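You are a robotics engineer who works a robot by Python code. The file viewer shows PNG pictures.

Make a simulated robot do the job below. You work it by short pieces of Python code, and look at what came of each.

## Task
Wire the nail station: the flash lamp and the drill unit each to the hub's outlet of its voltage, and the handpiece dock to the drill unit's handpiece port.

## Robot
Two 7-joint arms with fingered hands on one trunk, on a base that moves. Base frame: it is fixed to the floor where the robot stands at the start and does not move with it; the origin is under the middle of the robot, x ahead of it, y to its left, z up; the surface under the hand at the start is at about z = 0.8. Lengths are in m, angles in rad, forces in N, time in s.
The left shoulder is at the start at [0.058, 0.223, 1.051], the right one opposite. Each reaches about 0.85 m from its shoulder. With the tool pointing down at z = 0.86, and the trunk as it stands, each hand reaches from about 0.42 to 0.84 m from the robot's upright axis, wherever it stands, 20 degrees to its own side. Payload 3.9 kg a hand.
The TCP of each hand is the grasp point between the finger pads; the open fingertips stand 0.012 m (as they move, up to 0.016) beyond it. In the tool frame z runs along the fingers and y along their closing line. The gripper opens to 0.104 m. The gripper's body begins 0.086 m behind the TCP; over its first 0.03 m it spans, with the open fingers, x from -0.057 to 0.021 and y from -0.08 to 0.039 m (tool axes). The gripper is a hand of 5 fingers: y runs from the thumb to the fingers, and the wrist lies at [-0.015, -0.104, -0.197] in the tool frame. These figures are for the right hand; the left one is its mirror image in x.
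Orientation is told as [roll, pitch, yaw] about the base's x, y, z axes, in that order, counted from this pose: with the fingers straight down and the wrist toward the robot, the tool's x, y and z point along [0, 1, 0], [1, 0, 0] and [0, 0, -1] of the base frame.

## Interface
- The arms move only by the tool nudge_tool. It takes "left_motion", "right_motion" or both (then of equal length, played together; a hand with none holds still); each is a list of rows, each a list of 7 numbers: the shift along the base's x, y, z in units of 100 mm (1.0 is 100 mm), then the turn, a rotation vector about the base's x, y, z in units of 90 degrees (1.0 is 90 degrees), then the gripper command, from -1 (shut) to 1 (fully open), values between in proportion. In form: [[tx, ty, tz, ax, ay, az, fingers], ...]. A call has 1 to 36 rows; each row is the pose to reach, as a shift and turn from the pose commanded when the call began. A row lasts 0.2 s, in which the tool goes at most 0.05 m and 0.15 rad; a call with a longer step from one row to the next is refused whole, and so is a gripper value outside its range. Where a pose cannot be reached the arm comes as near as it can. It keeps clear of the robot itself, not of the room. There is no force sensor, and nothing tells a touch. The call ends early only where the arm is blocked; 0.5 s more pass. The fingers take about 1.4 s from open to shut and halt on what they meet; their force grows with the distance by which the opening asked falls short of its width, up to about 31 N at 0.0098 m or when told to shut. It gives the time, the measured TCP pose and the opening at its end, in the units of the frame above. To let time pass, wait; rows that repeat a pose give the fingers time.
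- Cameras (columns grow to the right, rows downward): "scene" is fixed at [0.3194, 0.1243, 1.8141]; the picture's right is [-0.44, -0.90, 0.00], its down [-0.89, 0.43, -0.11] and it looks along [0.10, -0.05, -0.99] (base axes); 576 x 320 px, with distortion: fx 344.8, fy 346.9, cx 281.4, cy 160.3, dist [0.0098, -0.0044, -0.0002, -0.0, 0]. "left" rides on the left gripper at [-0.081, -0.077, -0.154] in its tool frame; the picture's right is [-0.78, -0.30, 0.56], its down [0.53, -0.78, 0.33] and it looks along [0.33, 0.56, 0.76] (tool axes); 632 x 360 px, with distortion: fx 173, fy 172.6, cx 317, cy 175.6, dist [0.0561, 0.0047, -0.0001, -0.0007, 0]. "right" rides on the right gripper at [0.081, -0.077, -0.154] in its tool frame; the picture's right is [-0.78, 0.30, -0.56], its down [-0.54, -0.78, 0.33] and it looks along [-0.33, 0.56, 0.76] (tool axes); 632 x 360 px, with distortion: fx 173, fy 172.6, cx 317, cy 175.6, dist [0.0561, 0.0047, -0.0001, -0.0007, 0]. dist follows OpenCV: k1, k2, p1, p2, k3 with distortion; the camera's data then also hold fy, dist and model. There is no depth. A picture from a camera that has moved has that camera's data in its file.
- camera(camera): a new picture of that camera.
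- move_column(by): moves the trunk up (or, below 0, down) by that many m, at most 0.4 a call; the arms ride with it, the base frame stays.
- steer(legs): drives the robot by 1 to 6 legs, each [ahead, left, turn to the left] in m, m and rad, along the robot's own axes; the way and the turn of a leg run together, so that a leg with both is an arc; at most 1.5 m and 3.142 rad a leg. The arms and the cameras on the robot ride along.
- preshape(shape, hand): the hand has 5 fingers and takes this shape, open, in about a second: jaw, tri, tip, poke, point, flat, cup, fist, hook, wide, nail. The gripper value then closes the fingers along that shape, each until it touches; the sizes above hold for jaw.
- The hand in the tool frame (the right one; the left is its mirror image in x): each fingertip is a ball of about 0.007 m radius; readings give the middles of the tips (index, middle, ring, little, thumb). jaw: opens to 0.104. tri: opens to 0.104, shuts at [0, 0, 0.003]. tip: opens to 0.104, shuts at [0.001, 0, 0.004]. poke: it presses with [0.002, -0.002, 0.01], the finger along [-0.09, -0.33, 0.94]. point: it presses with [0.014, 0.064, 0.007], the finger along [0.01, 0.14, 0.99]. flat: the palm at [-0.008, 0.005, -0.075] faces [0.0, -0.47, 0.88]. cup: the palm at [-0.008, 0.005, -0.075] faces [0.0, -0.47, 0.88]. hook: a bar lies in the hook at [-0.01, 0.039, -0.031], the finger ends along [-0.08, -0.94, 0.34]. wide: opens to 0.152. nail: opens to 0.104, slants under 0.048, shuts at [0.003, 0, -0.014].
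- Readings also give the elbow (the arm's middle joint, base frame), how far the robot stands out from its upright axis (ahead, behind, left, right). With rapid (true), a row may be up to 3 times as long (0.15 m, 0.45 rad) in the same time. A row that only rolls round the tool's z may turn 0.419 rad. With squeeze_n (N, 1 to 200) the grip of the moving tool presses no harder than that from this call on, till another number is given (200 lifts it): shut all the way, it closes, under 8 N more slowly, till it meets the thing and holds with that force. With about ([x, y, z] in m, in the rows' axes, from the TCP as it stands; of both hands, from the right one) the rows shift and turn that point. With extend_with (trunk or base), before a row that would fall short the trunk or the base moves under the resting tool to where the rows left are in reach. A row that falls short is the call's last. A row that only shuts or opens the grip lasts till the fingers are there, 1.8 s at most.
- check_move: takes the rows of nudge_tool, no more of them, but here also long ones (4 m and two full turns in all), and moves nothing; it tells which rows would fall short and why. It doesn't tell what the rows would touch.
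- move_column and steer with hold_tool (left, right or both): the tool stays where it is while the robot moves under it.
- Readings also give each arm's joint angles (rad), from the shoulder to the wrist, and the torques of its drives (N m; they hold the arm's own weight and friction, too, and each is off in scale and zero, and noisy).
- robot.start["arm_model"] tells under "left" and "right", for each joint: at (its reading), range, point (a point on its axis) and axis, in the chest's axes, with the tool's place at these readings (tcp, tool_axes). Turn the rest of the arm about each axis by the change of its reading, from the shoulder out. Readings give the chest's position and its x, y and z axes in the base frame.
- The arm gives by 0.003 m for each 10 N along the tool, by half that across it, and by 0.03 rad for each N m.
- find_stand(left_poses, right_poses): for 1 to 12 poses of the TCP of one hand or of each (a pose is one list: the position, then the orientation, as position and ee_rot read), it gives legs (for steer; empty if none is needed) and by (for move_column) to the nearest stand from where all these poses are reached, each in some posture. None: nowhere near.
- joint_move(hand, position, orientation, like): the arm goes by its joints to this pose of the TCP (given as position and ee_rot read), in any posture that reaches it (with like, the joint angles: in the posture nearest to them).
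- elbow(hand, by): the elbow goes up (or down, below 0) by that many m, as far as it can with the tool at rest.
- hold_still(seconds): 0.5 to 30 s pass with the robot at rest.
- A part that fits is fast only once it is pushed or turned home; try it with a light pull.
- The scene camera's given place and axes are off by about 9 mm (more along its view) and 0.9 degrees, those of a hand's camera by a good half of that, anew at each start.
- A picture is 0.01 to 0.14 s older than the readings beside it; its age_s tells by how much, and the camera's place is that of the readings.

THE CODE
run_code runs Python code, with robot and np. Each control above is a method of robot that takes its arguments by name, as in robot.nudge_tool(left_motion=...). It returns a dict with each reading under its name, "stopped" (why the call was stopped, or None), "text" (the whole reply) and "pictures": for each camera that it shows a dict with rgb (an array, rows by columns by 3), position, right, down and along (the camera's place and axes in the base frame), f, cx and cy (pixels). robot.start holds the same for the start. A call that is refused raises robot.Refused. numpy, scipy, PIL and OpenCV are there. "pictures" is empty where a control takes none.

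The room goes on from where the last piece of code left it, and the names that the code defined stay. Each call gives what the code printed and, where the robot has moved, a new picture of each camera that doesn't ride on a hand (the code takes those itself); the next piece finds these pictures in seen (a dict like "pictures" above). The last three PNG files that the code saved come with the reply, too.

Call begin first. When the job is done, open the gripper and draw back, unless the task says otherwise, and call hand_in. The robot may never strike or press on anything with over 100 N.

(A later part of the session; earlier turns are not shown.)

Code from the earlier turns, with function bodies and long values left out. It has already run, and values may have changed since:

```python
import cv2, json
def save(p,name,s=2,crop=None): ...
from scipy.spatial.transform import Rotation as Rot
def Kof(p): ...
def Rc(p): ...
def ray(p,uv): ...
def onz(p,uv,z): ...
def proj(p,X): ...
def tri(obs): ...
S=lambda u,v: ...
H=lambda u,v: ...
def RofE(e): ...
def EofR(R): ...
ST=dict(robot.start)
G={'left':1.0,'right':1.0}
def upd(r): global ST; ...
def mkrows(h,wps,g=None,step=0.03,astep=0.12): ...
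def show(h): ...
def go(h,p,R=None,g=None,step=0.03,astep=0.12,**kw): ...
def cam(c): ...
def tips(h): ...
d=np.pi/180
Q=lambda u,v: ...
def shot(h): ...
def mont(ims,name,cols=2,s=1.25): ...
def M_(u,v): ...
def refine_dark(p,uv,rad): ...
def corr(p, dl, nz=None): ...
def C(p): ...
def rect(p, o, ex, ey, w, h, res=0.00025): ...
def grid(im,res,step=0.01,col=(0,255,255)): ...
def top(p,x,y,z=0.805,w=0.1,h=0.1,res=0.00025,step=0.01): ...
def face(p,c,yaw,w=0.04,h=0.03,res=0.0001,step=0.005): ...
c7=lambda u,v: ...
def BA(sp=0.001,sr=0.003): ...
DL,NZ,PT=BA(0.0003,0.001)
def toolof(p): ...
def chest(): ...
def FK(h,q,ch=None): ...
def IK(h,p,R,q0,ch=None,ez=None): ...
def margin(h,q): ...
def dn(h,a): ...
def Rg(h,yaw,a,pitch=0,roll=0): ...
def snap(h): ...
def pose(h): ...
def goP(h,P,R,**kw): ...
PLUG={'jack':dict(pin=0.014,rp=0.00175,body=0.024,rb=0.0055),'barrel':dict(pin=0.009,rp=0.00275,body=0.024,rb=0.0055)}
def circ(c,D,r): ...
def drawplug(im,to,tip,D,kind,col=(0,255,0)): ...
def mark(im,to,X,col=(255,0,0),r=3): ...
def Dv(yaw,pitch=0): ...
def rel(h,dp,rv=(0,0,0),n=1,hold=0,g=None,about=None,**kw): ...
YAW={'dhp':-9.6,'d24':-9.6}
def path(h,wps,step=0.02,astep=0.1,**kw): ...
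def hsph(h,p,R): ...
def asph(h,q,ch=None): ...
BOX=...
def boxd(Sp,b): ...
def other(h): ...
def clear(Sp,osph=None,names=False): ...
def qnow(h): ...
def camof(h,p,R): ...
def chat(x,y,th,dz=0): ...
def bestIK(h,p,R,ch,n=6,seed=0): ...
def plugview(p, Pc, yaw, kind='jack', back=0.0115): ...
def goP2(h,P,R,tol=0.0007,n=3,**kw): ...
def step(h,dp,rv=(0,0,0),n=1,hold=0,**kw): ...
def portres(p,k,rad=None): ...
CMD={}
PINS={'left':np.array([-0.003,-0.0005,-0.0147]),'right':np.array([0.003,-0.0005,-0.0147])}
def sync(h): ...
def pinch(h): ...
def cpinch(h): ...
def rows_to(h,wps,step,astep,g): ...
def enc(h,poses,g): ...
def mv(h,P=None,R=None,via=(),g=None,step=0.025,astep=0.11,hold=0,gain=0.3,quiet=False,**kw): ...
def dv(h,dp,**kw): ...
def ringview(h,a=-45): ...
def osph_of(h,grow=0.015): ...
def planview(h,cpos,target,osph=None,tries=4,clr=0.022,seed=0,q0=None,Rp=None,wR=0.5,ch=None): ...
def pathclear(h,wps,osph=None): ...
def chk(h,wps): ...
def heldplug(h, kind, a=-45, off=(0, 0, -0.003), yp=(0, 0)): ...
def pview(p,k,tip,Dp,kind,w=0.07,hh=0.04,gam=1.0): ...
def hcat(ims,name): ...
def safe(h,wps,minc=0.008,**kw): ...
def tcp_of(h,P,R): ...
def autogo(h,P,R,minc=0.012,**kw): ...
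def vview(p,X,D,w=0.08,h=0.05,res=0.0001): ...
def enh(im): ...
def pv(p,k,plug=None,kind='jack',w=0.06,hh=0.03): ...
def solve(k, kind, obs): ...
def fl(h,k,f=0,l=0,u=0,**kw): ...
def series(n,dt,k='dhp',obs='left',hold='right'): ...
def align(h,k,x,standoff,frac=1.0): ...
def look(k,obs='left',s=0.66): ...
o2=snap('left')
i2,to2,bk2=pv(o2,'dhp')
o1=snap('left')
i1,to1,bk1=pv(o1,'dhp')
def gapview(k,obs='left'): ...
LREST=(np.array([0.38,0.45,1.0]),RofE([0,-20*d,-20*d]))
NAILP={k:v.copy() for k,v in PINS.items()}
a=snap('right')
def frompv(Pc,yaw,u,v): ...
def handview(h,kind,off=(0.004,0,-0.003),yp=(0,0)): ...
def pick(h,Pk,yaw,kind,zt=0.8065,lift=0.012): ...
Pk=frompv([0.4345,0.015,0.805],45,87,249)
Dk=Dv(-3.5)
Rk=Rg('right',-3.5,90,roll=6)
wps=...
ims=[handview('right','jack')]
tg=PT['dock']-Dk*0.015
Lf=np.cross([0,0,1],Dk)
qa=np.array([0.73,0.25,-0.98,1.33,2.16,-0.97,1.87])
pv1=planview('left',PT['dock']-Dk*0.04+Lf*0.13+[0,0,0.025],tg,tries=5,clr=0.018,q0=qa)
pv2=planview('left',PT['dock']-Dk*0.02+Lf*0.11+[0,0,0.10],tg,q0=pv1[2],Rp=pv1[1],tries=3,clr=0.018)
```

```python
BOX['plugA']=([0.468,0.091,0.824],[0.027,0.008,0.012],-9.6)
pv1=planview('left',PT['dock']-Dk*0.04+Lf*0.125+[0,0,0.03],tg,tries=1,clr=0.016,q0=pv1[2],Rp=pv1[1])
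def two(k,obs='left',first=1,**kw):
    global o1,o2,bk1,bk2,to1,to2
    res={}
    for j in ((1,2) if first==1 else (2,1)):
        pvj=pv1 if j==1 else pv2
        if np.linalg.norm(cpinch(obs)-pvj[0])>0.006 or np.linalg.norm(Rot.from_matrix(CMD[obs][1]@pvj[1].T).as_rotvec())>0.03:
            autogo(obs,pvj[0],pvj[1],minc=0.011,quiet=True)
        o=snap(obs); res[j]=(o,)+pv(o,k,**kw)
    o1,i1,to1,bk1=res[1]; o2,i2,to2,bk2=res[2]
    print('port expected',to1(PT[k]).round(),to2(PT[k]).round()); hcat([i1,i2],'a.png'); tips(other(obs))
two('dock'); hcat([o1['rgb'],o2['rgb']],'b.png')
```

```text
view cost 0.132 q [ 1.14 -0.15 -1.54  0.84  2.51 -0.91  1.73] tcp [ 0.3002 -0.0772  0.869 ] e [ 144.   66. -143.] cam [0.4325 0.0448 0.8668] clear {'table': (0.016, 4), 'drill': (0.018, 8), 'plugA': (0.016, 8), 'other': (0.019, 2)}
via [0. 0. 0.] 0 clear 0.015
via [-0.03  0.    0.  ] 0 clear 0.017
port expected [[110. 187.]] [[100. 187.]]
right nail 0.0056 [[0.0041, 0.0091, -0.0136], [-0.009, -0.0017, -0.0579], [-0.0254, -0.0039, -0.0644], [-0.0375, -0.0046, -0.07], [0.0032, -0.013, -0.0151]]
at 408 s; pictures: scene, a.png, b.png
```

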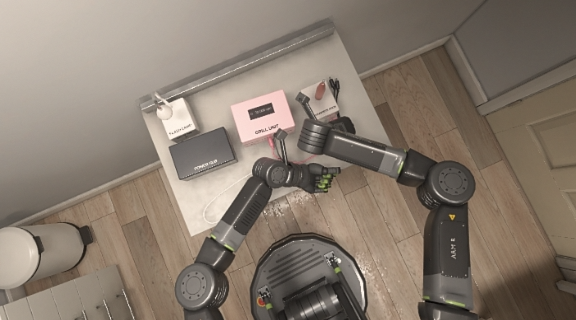

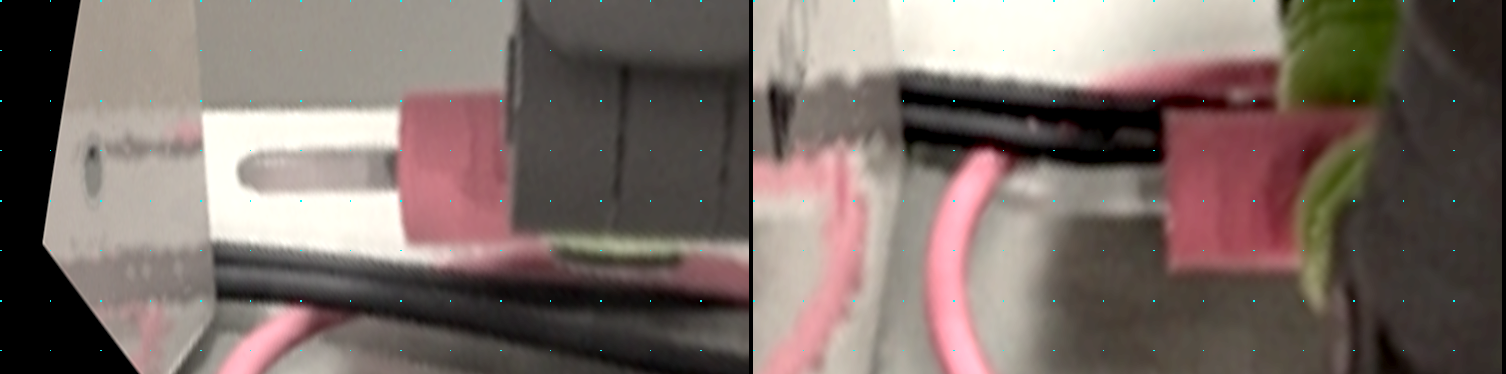

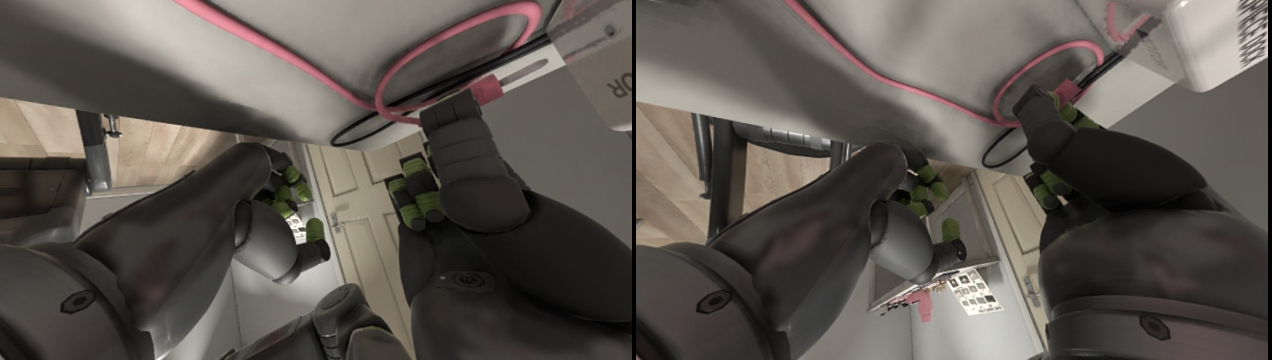

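```python
oo1,bb1=o1,bk1
pv2=planview('left',PT['dock']-Dk*0.045+Lf*0.11+[0,0,0.10],tg,q0=pv2[2],Rp=pv2[1],tries=1,clr=0.018)
autogo('left',pv2[0],pv2[1],minc=0.011,quiet=True)
o2=snap('left'); i2,to2,bk2=pv(o2,'dock'); print(to2(PT['dock']))
hcat([i2,enh(face(o2,PT['dock'],-3.5*d,0.05,0.05,0.000135,0.005))],'a.png')
```

```text
view cost 0.148 q [ 1.25 -0.13 -1.57  0.99  2.09 -0.87  2.07] tcp [ 0.3052 -0.0742  0.8598] e [ 93.  84. 166.] cam [0.4331 0.037  0.9205] clear {'table': (0.022, 4), 'other': (0.018, 8)}
via [0. 0. 0.] 0 clear 0.019
[[107.9313 187.    ]]
at 409 s; pictures: scene, a.png
```

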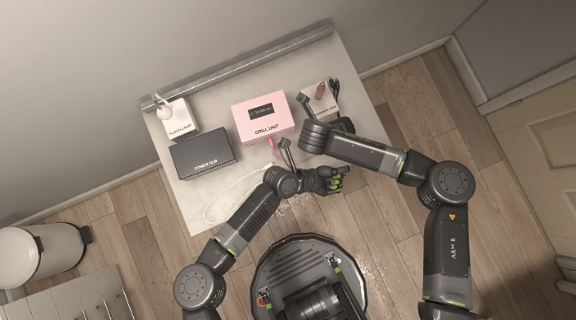

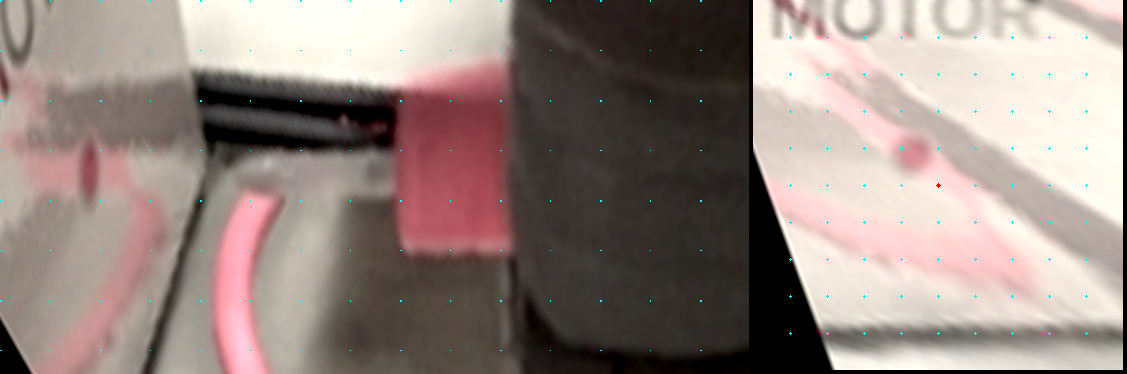

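```python
x=solve('dock','jack',[(oo1,bb1,(92,171),(237,173),(405,167),None),(o2,bk2,(89,171),(233,174),(403,172),None)])
align('right','dock',x,3.0,0.3)
two('dock',first=2)
```

```text
tip fwd/left/up mm [-12.15   0.25  -0.12] yaw,pitch [-2.6 -2.6] res 0.12
right cmd [ 0.4366 -0.0855  0.8331] err [ 0.1 -2.9  0.3] [-0.2 -0.1 -0.2] w 0.0056 q [ 1.36  0.67 -1.48  1.42  0.97 -1.83  2.35] tq [14.8  1.   6.4  1.8] t 411.0
via [0. 0. 0.] 0 clear 0.016
port expected [[111. 187.]] [[108. 187.]]
right nail 0.0056 [[0.0041, 0.0091, -0.0136], [-0.009, -0.0017, -0.0579], [-0.0254, -0.0039, -0.0644], [-0.0375, -0.0046, -0.07], [0.0032, -0.013, -0.0151]]
at 412 s; pictures: scene, a.png
```

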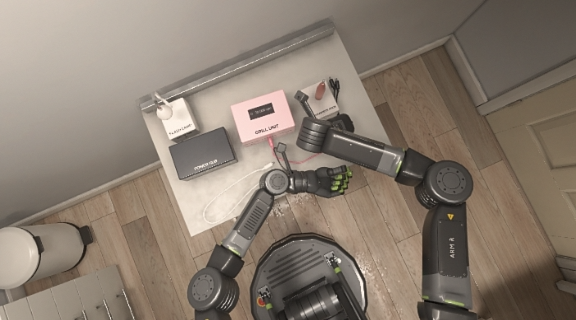

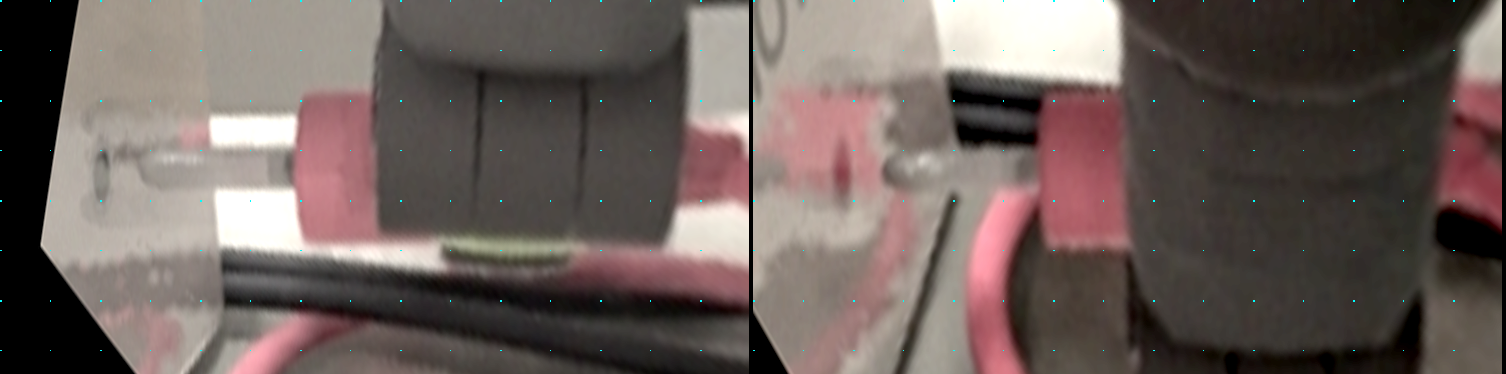

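```python
fl('right','dock',1,-0.6,-0.6,quiet=True)
ims=[]
for f in (3,3,3,3):
    fl('right','dock',f); ims.append(look('dock',s=0.5))
hcat(ims,'a.png'); tips('right')
```

```text
right cmd [ 0.4405 -0.0864  0.8325] err [-1.  -0.6 -1.1] [-0.2 -0.1 -0.3] w 0.0056 q [ 1.36  0.66 -1.48  1.39  0.96 -1.83  2.34] tq [14.3  1.1  6.1  1.4] t 413.4
right cmd [ 0.4435 -0.0865  0.8325] err [-1.2 -1.6 -1.3] [-0.2 -0.2 -0.2] w 0.0056 q [ 1.36  0.65 -1.48  1.38  0.96 -1.82  2.33] tq [14.6  0.7  6.2  1.2] t 414.0
right cmd [ 0.4465 -0.0867  0.8325] err [-0.8 -1.6 -2. ] [-0.2 -0.2 -0.3] w 0.0053 q [ 1.36  0.64 -1.48  1.36  0.96 -1.82  2.32] tq [15.4  0.5  6.6  1.2] t 414.8
right cmd [ 0.4495 -0.0869  0.8325] err [-2.  -1.8 -0.8] [-0.3 -0.2 -0.3] w 0.0053 q [ 1.36  0.64 -1.48  1.35  0.96 -1.82  2.31] tq [16.5  1.1  6.9  1. ] t 415.4
right nail 0.0053 [[0.0041, 0.0091, -0.0136], [-0.009, -0.0017, -0.0579], [-0.0254, -0.0039, -0.0644], [-0.0375, -0.0046, -0.07], [0.0011, -0.0132, -0.0147]]
at 415 s; pictures: scene, a.png
```

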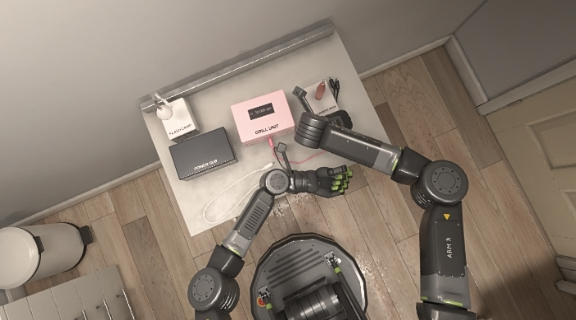

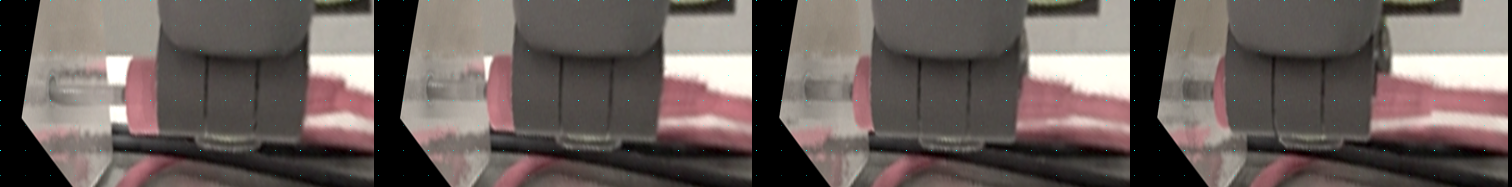

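```python
autogo('left',pv2[0],pv2[1],minc=0.011,quiet=True)
ims=[]
for f in (1.5,1.5,1.5,1.5):
    fl('right','dock',f,squeeze_n=22); ims.append(look('dock',s=0.5))
hcat(ims,'a.png'); tips('right')
```

```text
via [0. 0. 0.] 0 clear 0.016
right cmd [ 0.451  -0.087   0.8325] err [-1.6 -1.4  0.1] [-0.2 -0.1 -0.2] w 0.005 q [ 1.36  0.63 -1.48  1.34  0.96 -1.81  2.31] tq [16.7  0.6  6.8  0.8] t 417.5
right cmd [ 0.4525 -0.0871  0.8325] err [-2.7 -1.5  0. ] [-0.2 -0.2 -0.2] w 0.0048 q [ 1.36  0.63 -1.48  1.34  0.96 -1.81  2.31] tq [16.1  0.7  6.8  0.5] t 417.9
right cmd [ 0.454  -0.0872  0.8325] err [-2.6 -0.9 -0.1] [-0.1 -0.1 -0.4] w 0.0048 q [ 1.36  0.63 -1.48  1.33  0.96 -1.81  2.3 ] tq [17.3  0.4  7.2  0.5] t 418.5
right cmd [ 0.4555 -0.0873  0.8325] err [-3.3 -1.6 -0.4] [-0.4 -0.2 -0.4] w 0.0048 q [ 1.36  0.62 -1.48  1.32  0.96 -1.81  2.3 ] tq [17.2  0.6  7.2  1. ] t 419.0
right nail 0.0048 [[0.0041, 0.0091, -0.0136], [-0.009, -0.0017, -0.0579], [-0.0254, -0.0039, -0.0644], [-0.0375, -0.0046, -0.07], [0.0015, -0.0124, -0.0149]]
at 419 s; pictures: scene, a.png
```

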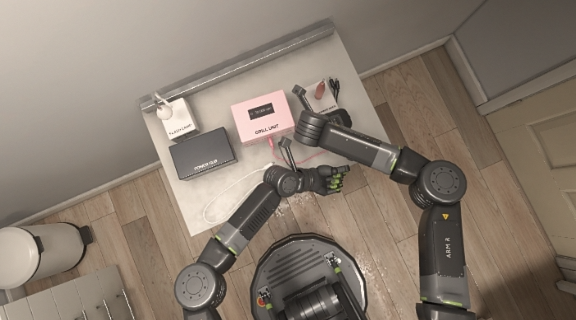

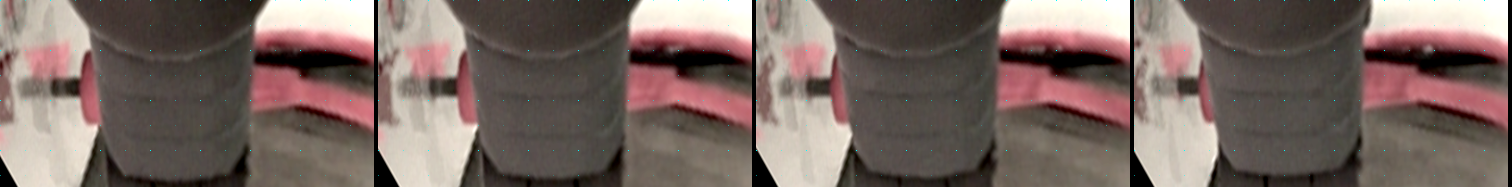

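```python
ims=[]
for f in (1.5,1.5,1.5):
    fl('right','dock',f,squeeze_n=28); ims.append(look('dock',s=0.66))
hcat(ims,'a.png'); tips('right')
```

```text
right cmd [ 0.457  -0.0874  0.8325] err [-2.3  0.4  0.3] [-0.3 -0.2 -0.3] w 0.0048 q [ 1.36  0.62 -1.48  1.31  0.96 -1.81  2.29] tq [17.4  0.   7.2  0.8] t 419.5
right cmd [ 0.4585 -0.0875  0.8325] err [-4.2 -0.3 -0.2] [-0.2 -0.1 -0.2] w 0.0049 q [ 1.36  0.62 -1.48  1.31  0.95 -1.81  2.29] tq [17.9  0.2  7.2  0.6] t 420.0
right cmd [ 0.46   -0.0875  0.8325] err [-0.2  0.4 -0.7] [-0.4 -0.2 -0.3] w 0.0049 q [ 1.38  0.61 -1.5   1.29  0.97 -1.79  2.29] tq [16.8  0.6  6.7  0.9] t 420.8
right nail 0.0049 [[0.0039, 0.0084, -0.0129], [-0.009, -0.0017, -0.0579], [-0.0254, -0.0039, -0.0644], [-0.0375, -0.0046, -0.07], [0.0018, -0.0115, -0.016]]
at 421 s; pictures: scene, a.png
```

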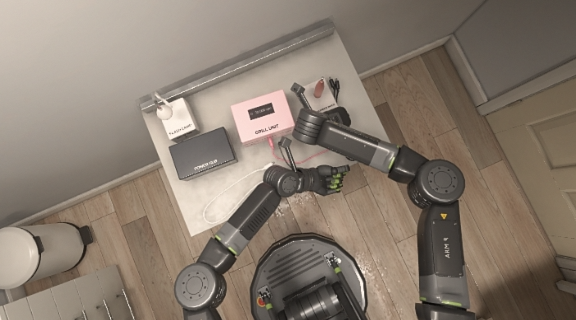

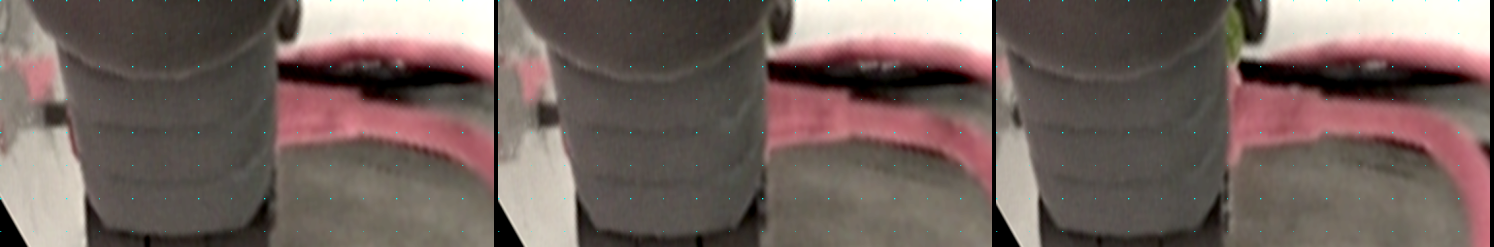

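```python
fl('right','dock',-1.0,quiet=True)
mv('right',g=-0.6,gain=0,quiet=True)
N_=CMD['right'][1]@dn('right',90)[1]
dv('right',-Dk*0.008+N_*0.04,step=0.012)
o2=snap('left'); i2,to2,bk2=pv(o2,'dock',w=0.075)
print(to2(PT['dock']))
hcat([i2,o2['rgb'][:,200:]],'a.png')
```

```text
right cmd [ 0.4502 -0.0911  0.8723] err [-0.9 -1.1  0.3] [-0.2 -0.3 -0.2] w 0.0219 q [ 1.43  0.66 -1.46  1.38  1.   -1.88  2.29] tq [15.3  0.5  6.3  1.2] t 424.0
[[202.2655 187.    ]]
at 424 s; pictures: scene, a.png
```

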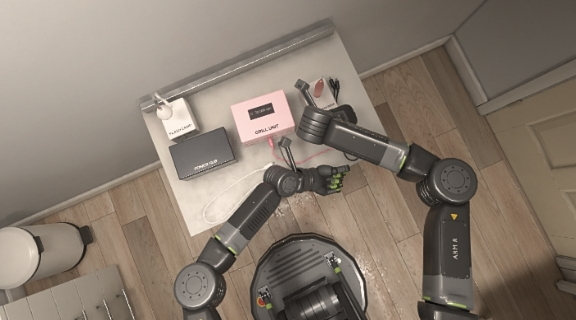

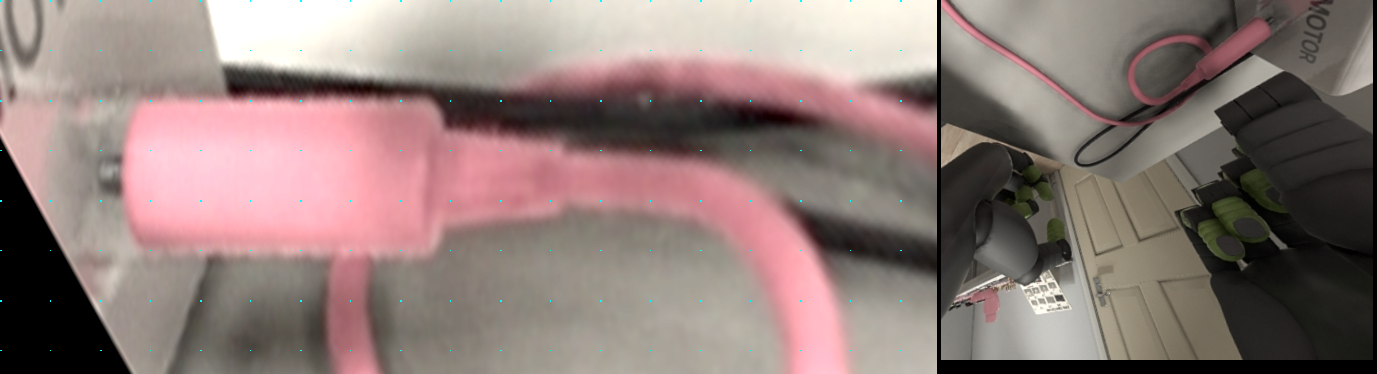

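```python
PT['dock']=PT['dock']+Dk*0.0065
BOX['dock']=([0.524,-0.09,0.835],[0.048,0.04,0.036],-3.5); BOX['handpiece']=([0.536,-0.092,0.93],[0.022,0.022,0.08],0)
BOX['plugB']=([0.452,-0.086,0.824],[0.027,0.008,0.012],-3.5)
autogo('left',*LREST,minc=0.012)
autogo('right',np.array([0.38,-0.04,1.0]),RofE([0,-10*d,10*d]))
upd(robot.steer(legs=[[0.03,-0.30,0]])); print(ST['robot x, y, heading'],ST['chest position'])
sync('left');sync('right')
upd(robot.preshape(shape='tri',hand='right')); G['right']=1; PINS['right']=np.array([0,0,0.0035]); mv('right',g=-0.97)
upd(robot.preshape(shape='tip',hand='left')); G['left']=1; PINS['left']=np.array([0,-0.0005,0.0035]); mv('left',g=-0.58)
Rs=Rg('right',180,100); print(EofR(Rs)/d)
print(chk('right',[([0.52,-0.25,0.98],Rg('right',150,90)),([0.61,-0.13,0.90],Rs),([0.595,-0.095,0.845],Rs)]))
pathclear('right',[([0.52,-0.25,0.98],Rg('right',150,90)),([0.61,-0.13,0.90],Rs),([0.595,-0.095,0.845],Rs)])
```

```text
via [0. 0. 0.] 0 clear 0.024
left cmd [0.38 0.45 1.  ] err [ 0.1 -0.2 -0.8] [-0.2  0.3 -0.1] w 0.0191 q [ 1.96  1.25 -1.97  2.2   0.8  -0.7   1.01] tq [12.9 -3.   8.2  0.6] t 429.7
via [0. 0. 0.] 0 clear 0.013
right cmd [ 0.38 -0.04  1.  ] err [-0.  -1.4 -0.4] [ 0.1 -0.1  0.1] w 0.0219 q [ 1.62  1.25 -1.5   2.14  1.01 -1.03  0.87] tq [8.4 0.5 7.  0.2] t 434.4
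[-0.0785, -0.0689, -0.003] [-0.0869, -0.071, 1.1447]
right cmd [ 0.4119 -0.3399  0.9812] err [0.2 2.3 0.2] [-0.1 -0.   0.1] w 0.0174 q [ 1.62  1.25 -1.5   2.14  1.01 -1.03  0.87] tq [8.8 0.  7.2 0.3] t 443.4
left cmd [0.4155 0.1555 0.9837] err [ 0.4 -1.1 -1.2] [-0.  -0.2  0. ] w 0.0193 q [ 1.96  1.25 -1.97  2.2   0.81 -0.7   1.  ] tq [12.2 -2.9  8.1  0.3] t 447.5
[-10.   0.  90.]
right hand would fall short: row 6, 7 (row 6: the arm is stretched; short by 0.015 m and 0.052 rad; the last pose is in reach with the trunk moved by -0.15 m; with extend_with the robot looks for a place from which the rows are in reach)
False
path clearance {'handpiece': (-0.007, 5), 'dock': (-0.003, 1)}
at 447 s; pictures: scene
```

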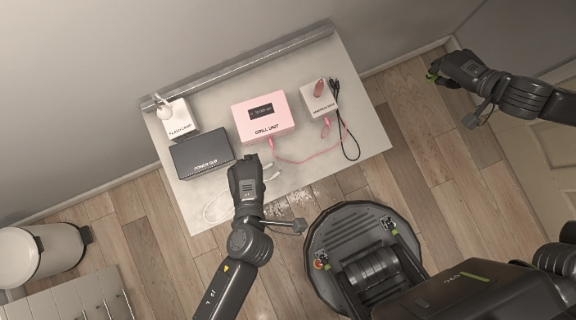

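```python
mv('left',cpinch('left')+[0,0,0.08],quiet=True); mv('right',cpinch('right')+[0,0,0.08],quiet=True)
upd(robot.move_column(by=-0.1)); upd(robot.steer(legs=[[0.03,0,0]])); sync('left');sync('right'); print(ST['robot x, y, heading'],ST['chest position'],cpinch('left'),cpinch('right'))
Rs=Rg('right',180,80,roll=-15); print(EofR(Rs)/d,Rs[:,2])
w1=[([0.54,-0.26,0.95],Rg('right',150,85)),([0.612,-0.16,0.90],Rs),([0.606,-0.097,0.848],Rs)]
chk('right',w1+[([0.585,-0.095,0.848],Rs)]); pathclear('right',w1)
RA=Rg('left',-3.5,-42)
PgA=PT['dock']-Dk*0.0215
w2=[([0.41,0.0,0.92],Rg('left',-3.5,-60)),(PgA-Dk*0.01+[0,0,0.04],RA)]
chk('left',w2+[(PgA,RA)]); pathclear('left',w2+[(PgA,RA)])
```

```text
[-0.0452, -0.0733, -0.004] [-0.0198, -0.0717, 1.0401] [0.4483 0.155  0.9623] [ 0.4444 -0.3387  0.9611]
[ 10. -15.  90.] [-0.1736  0.2549 -0.9513]
right hand would fall short: row 7, 8, 9 (row 7: the arm is stretched; short by 0.01 m and 0.052 rad; another posture of the arm reaches the last pose; with extend_with the robot looks for a place from which the rows are in reach)
path clearance {'wall': (0.013, 7), 'dock': (0.018, 0)}
every row is in reach
path clearance {'dock': (0.012, 0), 'plugB': (-0.017, 0), 'table': (0.019, 0)}
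at 453 s; pictures: scene
```

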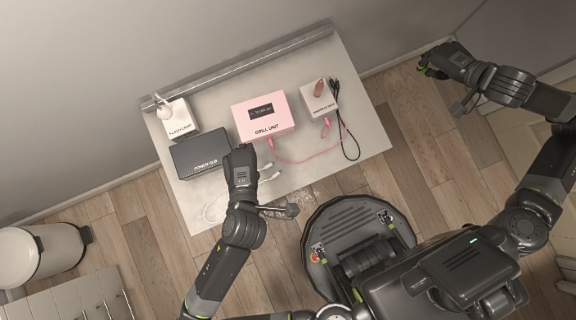

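```python
res=[]
Pb=np.array([0.588,-0.097,0.846])
for yaw in (140,150,160,170):
  for a_ in (80,90):
    for ro in (-20,-30,-40):
        R=Rg('right',yaw,a_,roll=ro); p=tcp_of('right',Pb,R); Sp=hsph('right',p,R)
        wr=p+R@[-0.015,-0.104,-0.197]; sh=FK('right',qnow('right'))[2][1]
        print(yaw,a_,ro,'hp',boxd(Sp,BOX['handpiece']).min().round(3),'wall',boxd(Sp,BOX['wall']).min().round(3),'dock',boxd(Sp[1:],BOX['dock']).min().round(3),boxd(Sp[1:],BOX['dock']).argmin()+1,'table',boxd(Sp,BOX['table']).min().round(3),'reach',np.linalg.norm(wr-sh).round(3))
```

```text
140 80 -20 hp 0.001 wall 0.084 dock -0.02 2 table 0.039 reach 0.506
140 80 -30 hp 0.0 wall 0.09 dock -0.017 2 table 0.038 reach 0.494
140 80 -40 hp 0.0 wall 0.096 dock -0.015 2 table 0.036 reach 0.489
140 90 -20 hp -0.009 wall 0.092 dock -0.019 2 table 0.039 reach 0.481
140 90 -30 hp -0.012 wall 0.099 dock -0.021 2 table 0.038 reach 0.467
140 90 -40 hp -0.011 wall 0.105 dock -0.019 2 table 0.036 reach 0.46
150 80 -20 hp 0.007 wall 0.079 dock -0.015 2 table 0.039 reach 0.534
150 80 -30 hp 0.005 wall 0.084 dock -0.013 2 table 0.038 reach 0.525
150 80 -40 hp 0.006 wall 0.089 dock -0.011 2 table 0.036 reach 0.522
150 90 -20 hp -0.004 wall 0.089 dock -0.019 2 table 0.039 reach 0.504
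150 90 -30 hp -0.007 wall 0.094 dock -0.016 2 table 0.038 reach 0.494
150 90 -40 hp -0.005 wall 0.099 dock -0.014 2 table 0.036 reach 0.49
160 80 -20 hp 0.012 wall 0.076 dock -0.008 2 table 0.039 reach 0.563
160 80 -30 hp 0.01 wall 0.079 dock -0.007 2 table 0.038 reach 0.558
160 80 -40 hp 0.011 wall 0.082 dock -0.006 2 table 0.036 reach 0.557
160 90 -20 hp -0.001 wall 0.086 dock -0.015 2 table 0.039 reach 0.531
160 90 -30 hp -0.003 wall 0.089 dock -0.013 2 table 0.038 reach 0.524
160 90 -40 hp 0.0 wall 0.093 dock -0.011 2 table 0.036 reach 0.523
170 80 -20 hp 0.013 wall 0.067 dock -0.001 2 table 0.039 reach 0.593
170 80 -30 hp 0.013 wall 0.071 dock -0.0 2 table 0.038 reach 0.591
170 80 -40 hp 0.013 wall 0.074 dock 0.001 2 table 0.036 reach 0.594
170 90 -20 hp 0.002 wall 0.083 dock -0.008 2 table 0.039 reach 0.559
170 90 -30 hp 0.002 wall 0.085 dock -0.006 2 table 0.038 reach 0.557
170 90 -40 hp 0.006 wall 0.087 dock -0.005 2 table 0.036 reach 0.559
at 453 s; pictures: none, as the robot has not moved
```

```python
upd(robot.steer(legs=[[0.025,-0.05,0]])); sync('left');sync('right'); print(ST['robot x, y, heading'])
Rs=Rg('right',170,78,roll=-30)
w1=[([0.54,-0.28,0.95],Rg('right',150,85)),([0.615,-0.17,0.90],Rs),([0.612,-0.10,0.85],Rs)]
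safe('right',w1)
b=snap('right')
assert chk('left',w2+[(PgA,RA)])
safe('left',w2)
a=snap('left')
hcat([b['rgb'],a['rgb']],'a.png')
Bf=PT['dock']+Dk*0.096; Lk=np.cross([0,0,1],Dk)
im=top(b,0.575,-0.10,z=0.869,w=0.12,h=0.08,res=0.00025,step=0.01)
im2,to,bk,_=vview(a,PT['dock']-Dk*0.015,Dk,0.05,0.04,0.000125); drawplug(im2,to,PT['dock']+Dk*0.011,Dk,'jack')
hcat([im,im2],'b.png')
```

```text
[-0.0232, -0.1204, -0.006]
path clearance {'dock': (0.024, 0)}
every row is in reach
right cmd [ 0.612 -0.1    0.85 ] err [0.9 2.1 0.7] [ 0.1 -0.  -0.3] w 0.0 q [ 1.36  0.16 -0.71  0.8   1.83 -1.33 -1.04] tq [18.  -0.8  4.2  5. ] t 459.0
every row is in reach
path clearance {'dock': (0.022, 0), 'plugB': (0.023, 0)}
every row is in reach
left cmd [ 0.4447 -0.0853  0.8692] err [-0.4  1.5  0.2] [ 0.1  0.1 -0.1] w 0.0193 q [ 1.37  0.79 -1.21  2.36  0.78 -1.02 -0.31] tq [14.5  0.7  7.1  2.3] t 463.2
at 463 s; pictures: scene, a.png, b.png
```

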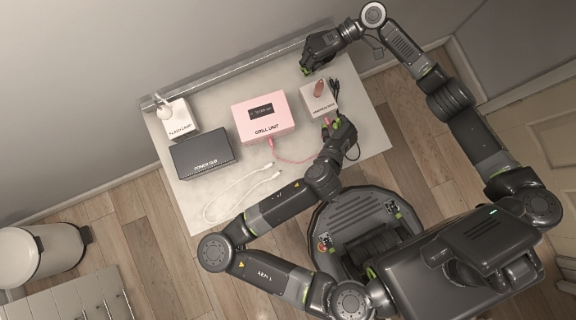

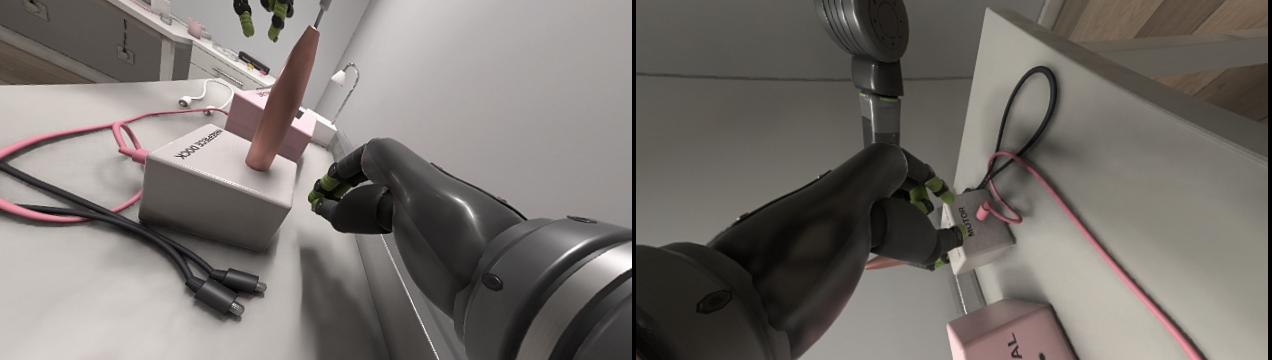

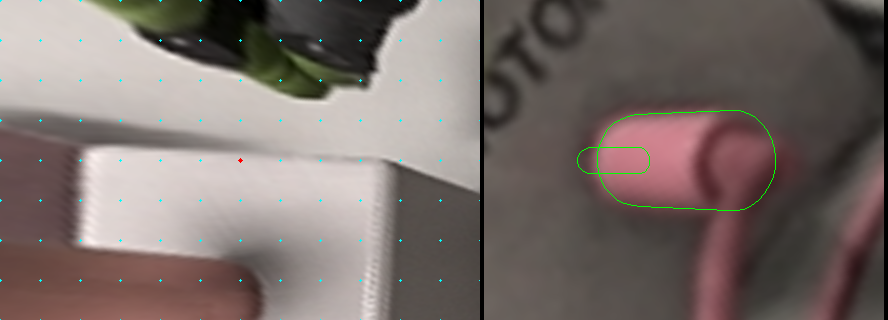

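```python
mv('right',[0.595,-0.098,0.845],step=0.006,gain=0)
mv('left',PgA+[0,0,0.015],step=0.012); mv('left',PgA,step=0.006,gain=0)
ims=[ringview('left',-42)]
mv('left',g=-1,squeeze_n=22,gain=0); tips('left'); ims.append(ringview('left',-42))
b=snap('right')
def sideview(b,k,back=0.02,w=0.16,hh=0.07,res=0.0002): return enh(vview(b,PT[k]+Dv(YAW[k])*back,Dv(YAW[k]),w,hh,res)[0])
hcat(ims+[b['rgb'][100:260,80:400].repeat(2,0).repeat(2,1)],'a.png')
```

```text
right cmd [ 0.595 -0.098  0.845] err [ 0.1 -1.2 -0.8] [-0.   0.  -0.1] w 0.0 q [ 1.3   0.2  -0.71  0.94  1.82 -1.3  -0.98] tq [17.4 -0.1  4.8  5.4] t 465.3
left cmd [ 0.4547 -0.0859  0.8442] err [-0.5 -0.3 -0.3] [ 0.   0.  -0.1] w 0.0193 q [ 1.31  0.78 -1.24  2.32  0.71 -0.97 -0.34] tq [14.5  0.8  7.1  2.6] t 466.4
left cmd [ 0.4547 -0.0859  0.8292] err [ 1.   0.5 -0.8] [ 0. -0. -0.] w 0.0193 q [ 1.27  0.78 -1.25  2.31  0.67 -0.95 -0.34] tq [14.3 -0.1  6.8  3.1] t 468.1
left cmd [ 0.4547 -0.0859  0.8292] err [ 1.2  0.9 -0.9] [0.1 0.  0. ] w 0.004 q [ 1.27  0.78 -1.25  2.31  0.67 -0.95 -0.34] tq [14.8  0.2  6.9  3.5] t 469.4
left tip 0.004 [[-0.0008, 0.01, 0.0038], [0.0074, -0.0026, -0.0533], [0.0245, -0.0073, -0.0609], [0.0355, -0.008, -0.0658], [-0.0006, -0.011, 0.0031]]
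at 469 s; pictures: scene, a.png
```

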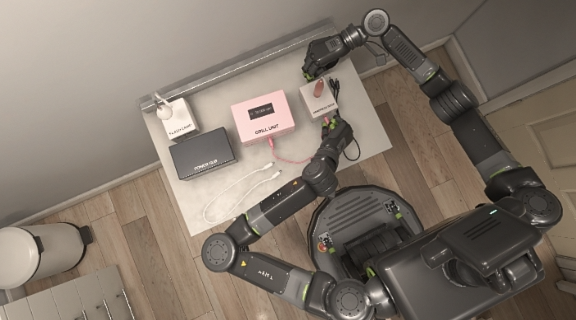

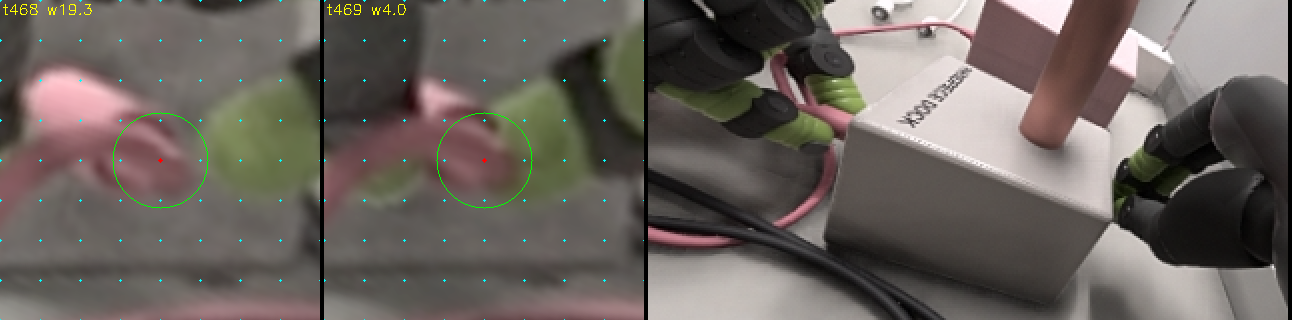

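```python
ims=[]
for fr,f_ in ((-3,3),(-2,2.5),(-1.5,2)):
    fl('right','dock',fr); fl('left','dock',f_); tips('left')
    ims.append(cv2.resize(snap('right')['rgb'][120:250,110:350],None,fx=2,fy=2,interpolation=cv2.INTER_CUBIC))
hcat(ims,'a.png')
```

```text
right cmd [ 0.592  -0.0978  0.845 ] err [-1.  -1.1 -0.9] [-0.   0.1 -0.1] w 0.0 q [ 1.29  0.21 -0.71  0.97  1.81 -1.29 -0.97] tq [16.7 -0.5  4.8  5. ] t 470.1
left cmd [ 0.4577 -0.0861  0.8292] err [-3.   0.4 -1.1] [ 0.1  0.2 -0.1] w 0.004 q [ 1.27  0.78 -1.25  2.3   0.67 -0.94 -0.34] tq [16.1  0.4  8.1  1.8] t 470.7
left tip 0.004 [[-0.0008, 0.01, 0.0038], [0.009, -0.002, -0.0591], [0.0251, -0.0056, -0.065], [0.0373, -0.0049, -0.0708], [-0.0006, -0.011, 0.0031]]
right cmd [ 0.59   -0.0977  0.845 ] err [-0.   0.3  0.2] [ 0.1  0.  -0.1] w 0.0 q [ 1.28  0.21 -0.71  0.97  1.81 -1.29 -0.96] tq [16.  -0.7  4.4  6. ] t 471.1
left cmd [ 0.4602 -0.0863  0.8292] err [-4.4 -0.4  0.5] [-0.3  0.1 -0.3] w 0.0041 q [ 1.27  0.78 -1.25  2.3   0.68 -0.93 -0.34] tq [17.5  1.1  9.5  0.4] t 471.6
left tip 0.0041 [[-0.001, 0.009, 0.0041], [0.009, -0.002, -0.0591], [0.0251, -0.0056, -0.065], [0.0373, -0.0049, -0.0708], [-0.0014, -0.0105, 0.0034]]
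right cmd [ 0.5885 -0.0976  0.845 ] err [ 1.  -0.7 -0.1] [ 0.   0.1 -0.3] w 0.0 q [ 1.28  0.22 -0.71  0.98  1.81 -1.29 -0.96] tq [15.4 -0.9  4.   6.4] t 472.2
left cmd [ 0.4622 -0.0864  0.8292] err [-3.9  1.  -0.2] [-0.1  0.2 -0.3] w 0.0046 q [ 1.27  0.78 -1.25  2.3   0.68 -0.93 -0.35] tq [17.6  0.3 10.   0.4] t 472.9
left tip 0.0046 [[-0.001, 0.009, 0.0041], [0.009, -0.002, -0.0591], [0.0251, -0.0056, -0.065], [0.0373, -0.0049, -0.0708], [-0.0016, -0.0109, 0.0035]]
at 473 s; pictures: scene, a.png
```

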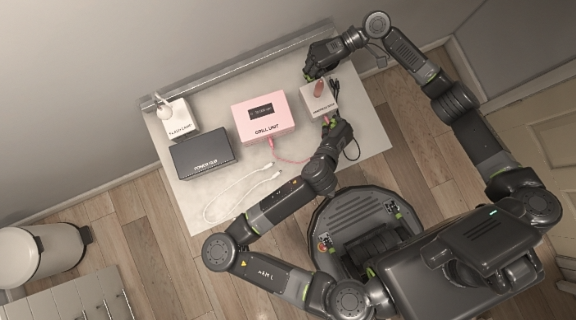

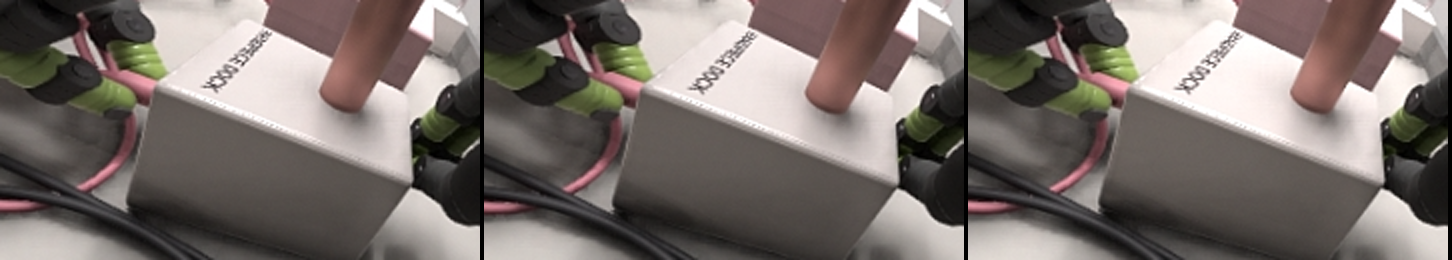

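```python
def force(h,tq0):
    p,R,pts,axs=FK(h,qnow(h)); P=p+R@PINS[h]
    J=np.cross(axs,P-pts); dt=np.array(ST[h+'_joint torques'])[:len(tq0)]-np.array(tq0)
    return np.linalg.lstsq(J[:len(tq0)],dt,rcond=None)[0].round(1)
tq0=[14.8,0.2,6.9,3.5]; print(force('left',tq0))
fl('left','dock',1.5); print(force('left',tq0)); fl('right','dock',-1.5); fl('left','dock',1.0); print(force('left',tq0))
fl('right','dock',5,quiet=True); fl('left','dock',-5); print(force('left',tq0)); fl('left','dock',-2); print(force('left',tq0)); fl('left','dock',2,quiet=True)
mv('left',g=-0.58,gain=0,quiet=True)
dv('left',-Dk*0.015+[0,0,0.05],quiet=True)
safe('right',[([0.615,-0.10,0.85],None),([0.615,-0.17,0.90],Rs),([0.54,-0.28,0.95],Rg('right',150,85))],minc=0.0)
autogo('left',np.array([0.38,0.2,0.98]),LREST[1],quiet=True)
pg=planview('right',PT['dock']-Dk*0.008-Lk*0.11+[0,0,0.08],PT['dock'],tries=4)
```

```text
[11.3 -3.6  1.5]
left cmd [ 0.4637 -0.0865  0.8292] err [-5.1 -0.2 -1.4] [-0.2  0.2 -0.4] w 0.0047 q [ 1.27  0.78 -1.25  2.29  0.68 -0.93 -0.35] tq [17.6  0.5  9.6  0.3] t 473.5
[11.3 -3.3  1.1]
right cmd [ 0.587  -0.0975  0.845 ] err [ 2.8 -0.3  1.1] [ 0.   0.  -0.4] w 0.0 q [ 1.28  0.22 -0.71  1.    1.81 -1.28 -0.95] tq [15.7 -1.4  4.1  7.1] t 474.2
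left cmd [ 0.4647 -0.0866  0.8292] err [-4.9  0.3  0.6] [-0.3  0.2 -0.2] w 0.0048 q [ 1.27  0.78 -1.25  2.29  0.68 -0.93 -0.35] tq [16.9  0.1  9.4  0.3] t 474.9
[11.2 -4.2  0. ]
left cmd [ 0.4597 -0.0863  0.8292] err [-2.1  1.2 -0.8] [-0.2 -0.1 -0. ] w 0.0045 q [ 1.26  0.78 -1.25  2.3   0.66 -0.93 -0.34] tq [15.3  0.2  7.6  2.8] t 476.7
[ 2.4 -0.7  0.3]
left cmd [ 0.4577 -0.0861  0.8292] err [-1.1 -0.1 -2.6] [-0.1  0.  -0.1] w 0.0028 q [ 1.26  0.78 -1.25  2.3   0.66 -0.94 -0.34] tq [16.4 -0.2  9.   3.4] t 477.6
[ 2.3 -1.1  3.4]
path clearance {'dock': (0.016, 0), 'handpiece': (0.029, 0)}
every row is in reach
right cmd [ 0.54 -0.28  0.95] err [-1.   0.4 -0.3] [ 0.  -0.1  0.1] w 0.0 q [ 1.55  0.67 -0.84  1.52  1.6  -1.54 -0.23] tq [15.   0.4  6.5  1.8] t 484.6
via [0.   0.   0.03] 2 clear 0.033
view cost 0.005 q [ 1.19  0.28 -0.82  1.7   1.69 -1.19 -2.08] tcp [ 0.4673 -0.0089  0.9118] e [-67.   9. 153.] cam [ 0.4614 -0.1966  0.9092] clear {'drill': (0.022, 0), 'handpiece': (0.022, 2)}
at 488 s; pictures: scene
```

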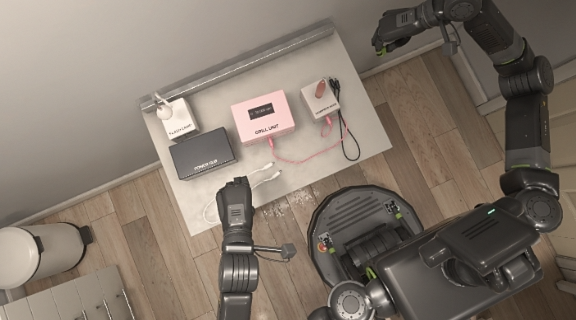

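```python
safe('right',[([0.40,-0.26,0.96],Rg('right',150,85))])
autogo('right',pg[0],pg[1],minc=0.018)
o=snap('right'); hcat([pv(o,'dock',w=0.07)[0],o['rgb']],'a.png')
```

```text
path clearance {}
every row is in reach
right cmd [ 0.4  -0.26  0.96] err [-2.4  2.7  0.5] [ 0.1 -0.1 -0. ] w 0.0 q [ 1.48  0.86 -0.76  2.08  1.7  -1.53  0.16] tq [11.   1.   6.  -0.2] t 490.5
via [0. 0. 0.] 0 clear 0.022
right cmd [ 0.4689 -0.0062  0.9104] err [ 1.6 -0.5  0.1] [-0.3 -0.  -0.1] w 0.0 q [ 1.21  0.3  -0.85  1.7   1.72 -1.16 -2.09] tq [13.5 -0.6  5.8  4. ] t 494.8
at 495 s; pictures: scene, a.png
```

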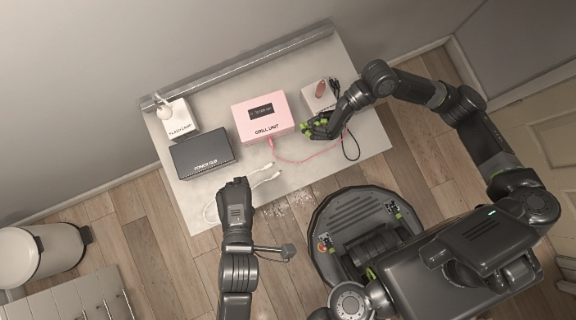

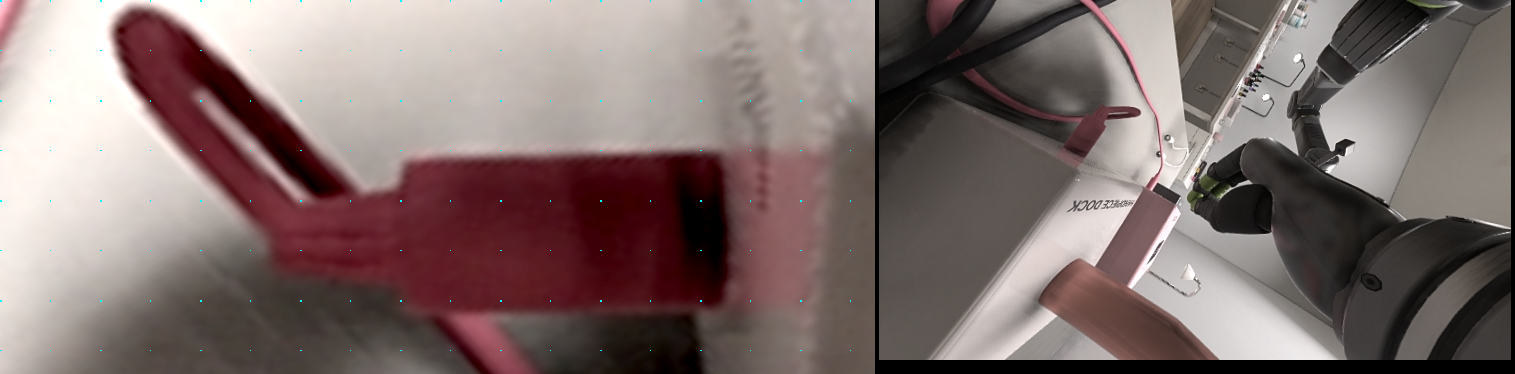

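```python
PT['dock']=PT['dock']+Dk*0.002
autogo('right',np.array([0.40,-0.26,0.98]),Rg('right',150,85),minc=0.018,quiet=True)
autogo('right',np.array([0.40,-0.22,1.0]),RofE([0,-5*d,0]),quiet=True)
autogo('left',np.array([0.38,0.30,1.0]),LREST[1],quiet=True)
upd(robot.steer(legs=[[-0.04,0.25,0]])); sync('left');sync('right'); print(ST['robot x, y, heading'],cpinch('left'),cpinch('right'))
upd(robot.preshape(shape='wide',hand='right')); G['right']=1; tips('right'); PINS['right']=np.zeros(3)
mv('right',g=0.55,quiet=True); tips('right')
Rh=RofE([0,0,-6*d])
safe('right',[([0.45,0.15,0.99],Rh),([0.527,0.243,0.915],Rh)])
b=snap('right')
hcat([b['rgb'],top(b,0.56,0.27,z=0.868,w=0.24,h=0.2,res=0.0005,step=0.01)],'a.png')
```

```text
via [0. 0. 0.] 0 clear 0.022
via [0. 0. 0.] 0 clear 0.122
via [0. 0. 0.] 0 clear 0.142
[-0.0605, 0.1304, 0.002] [0.3387 0.5544 0.9996] [0.3609 0.0347 1.0004]
right wide 0.1503 [[0.0069, 0.0807, -0.0133], [-0.0106, 0.0812, -0.0124], [-0.0293, 0.0737, -0.0117], [-0.0464, 0.0648, -0.0245], [0.0005, -0.0788, -0.0107]]
right wide 0.1153 [[0.0059, 0.0664, -0.0009], [-0.011, 0.0655, -0.0004], [-0.0262, 0.0676, -0.0039], [-0.043, 0.0624, -0.023], [-0.0003, -0.0664, -0.0008]]
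path clearance {}
every row is in reach
right cmd [0.527 0.243 0.915] err [ 1.6 -1.  -0.1] [ 0.1  0.1 -0.2] w 0.115 q [ 1.97 -0.07 -1.56  1.24  1.12 -1.53  1.41] tq [15.5  1.8  6.1 -0.4] t 510.8
at 511 s; pictures: scene, a.png
```

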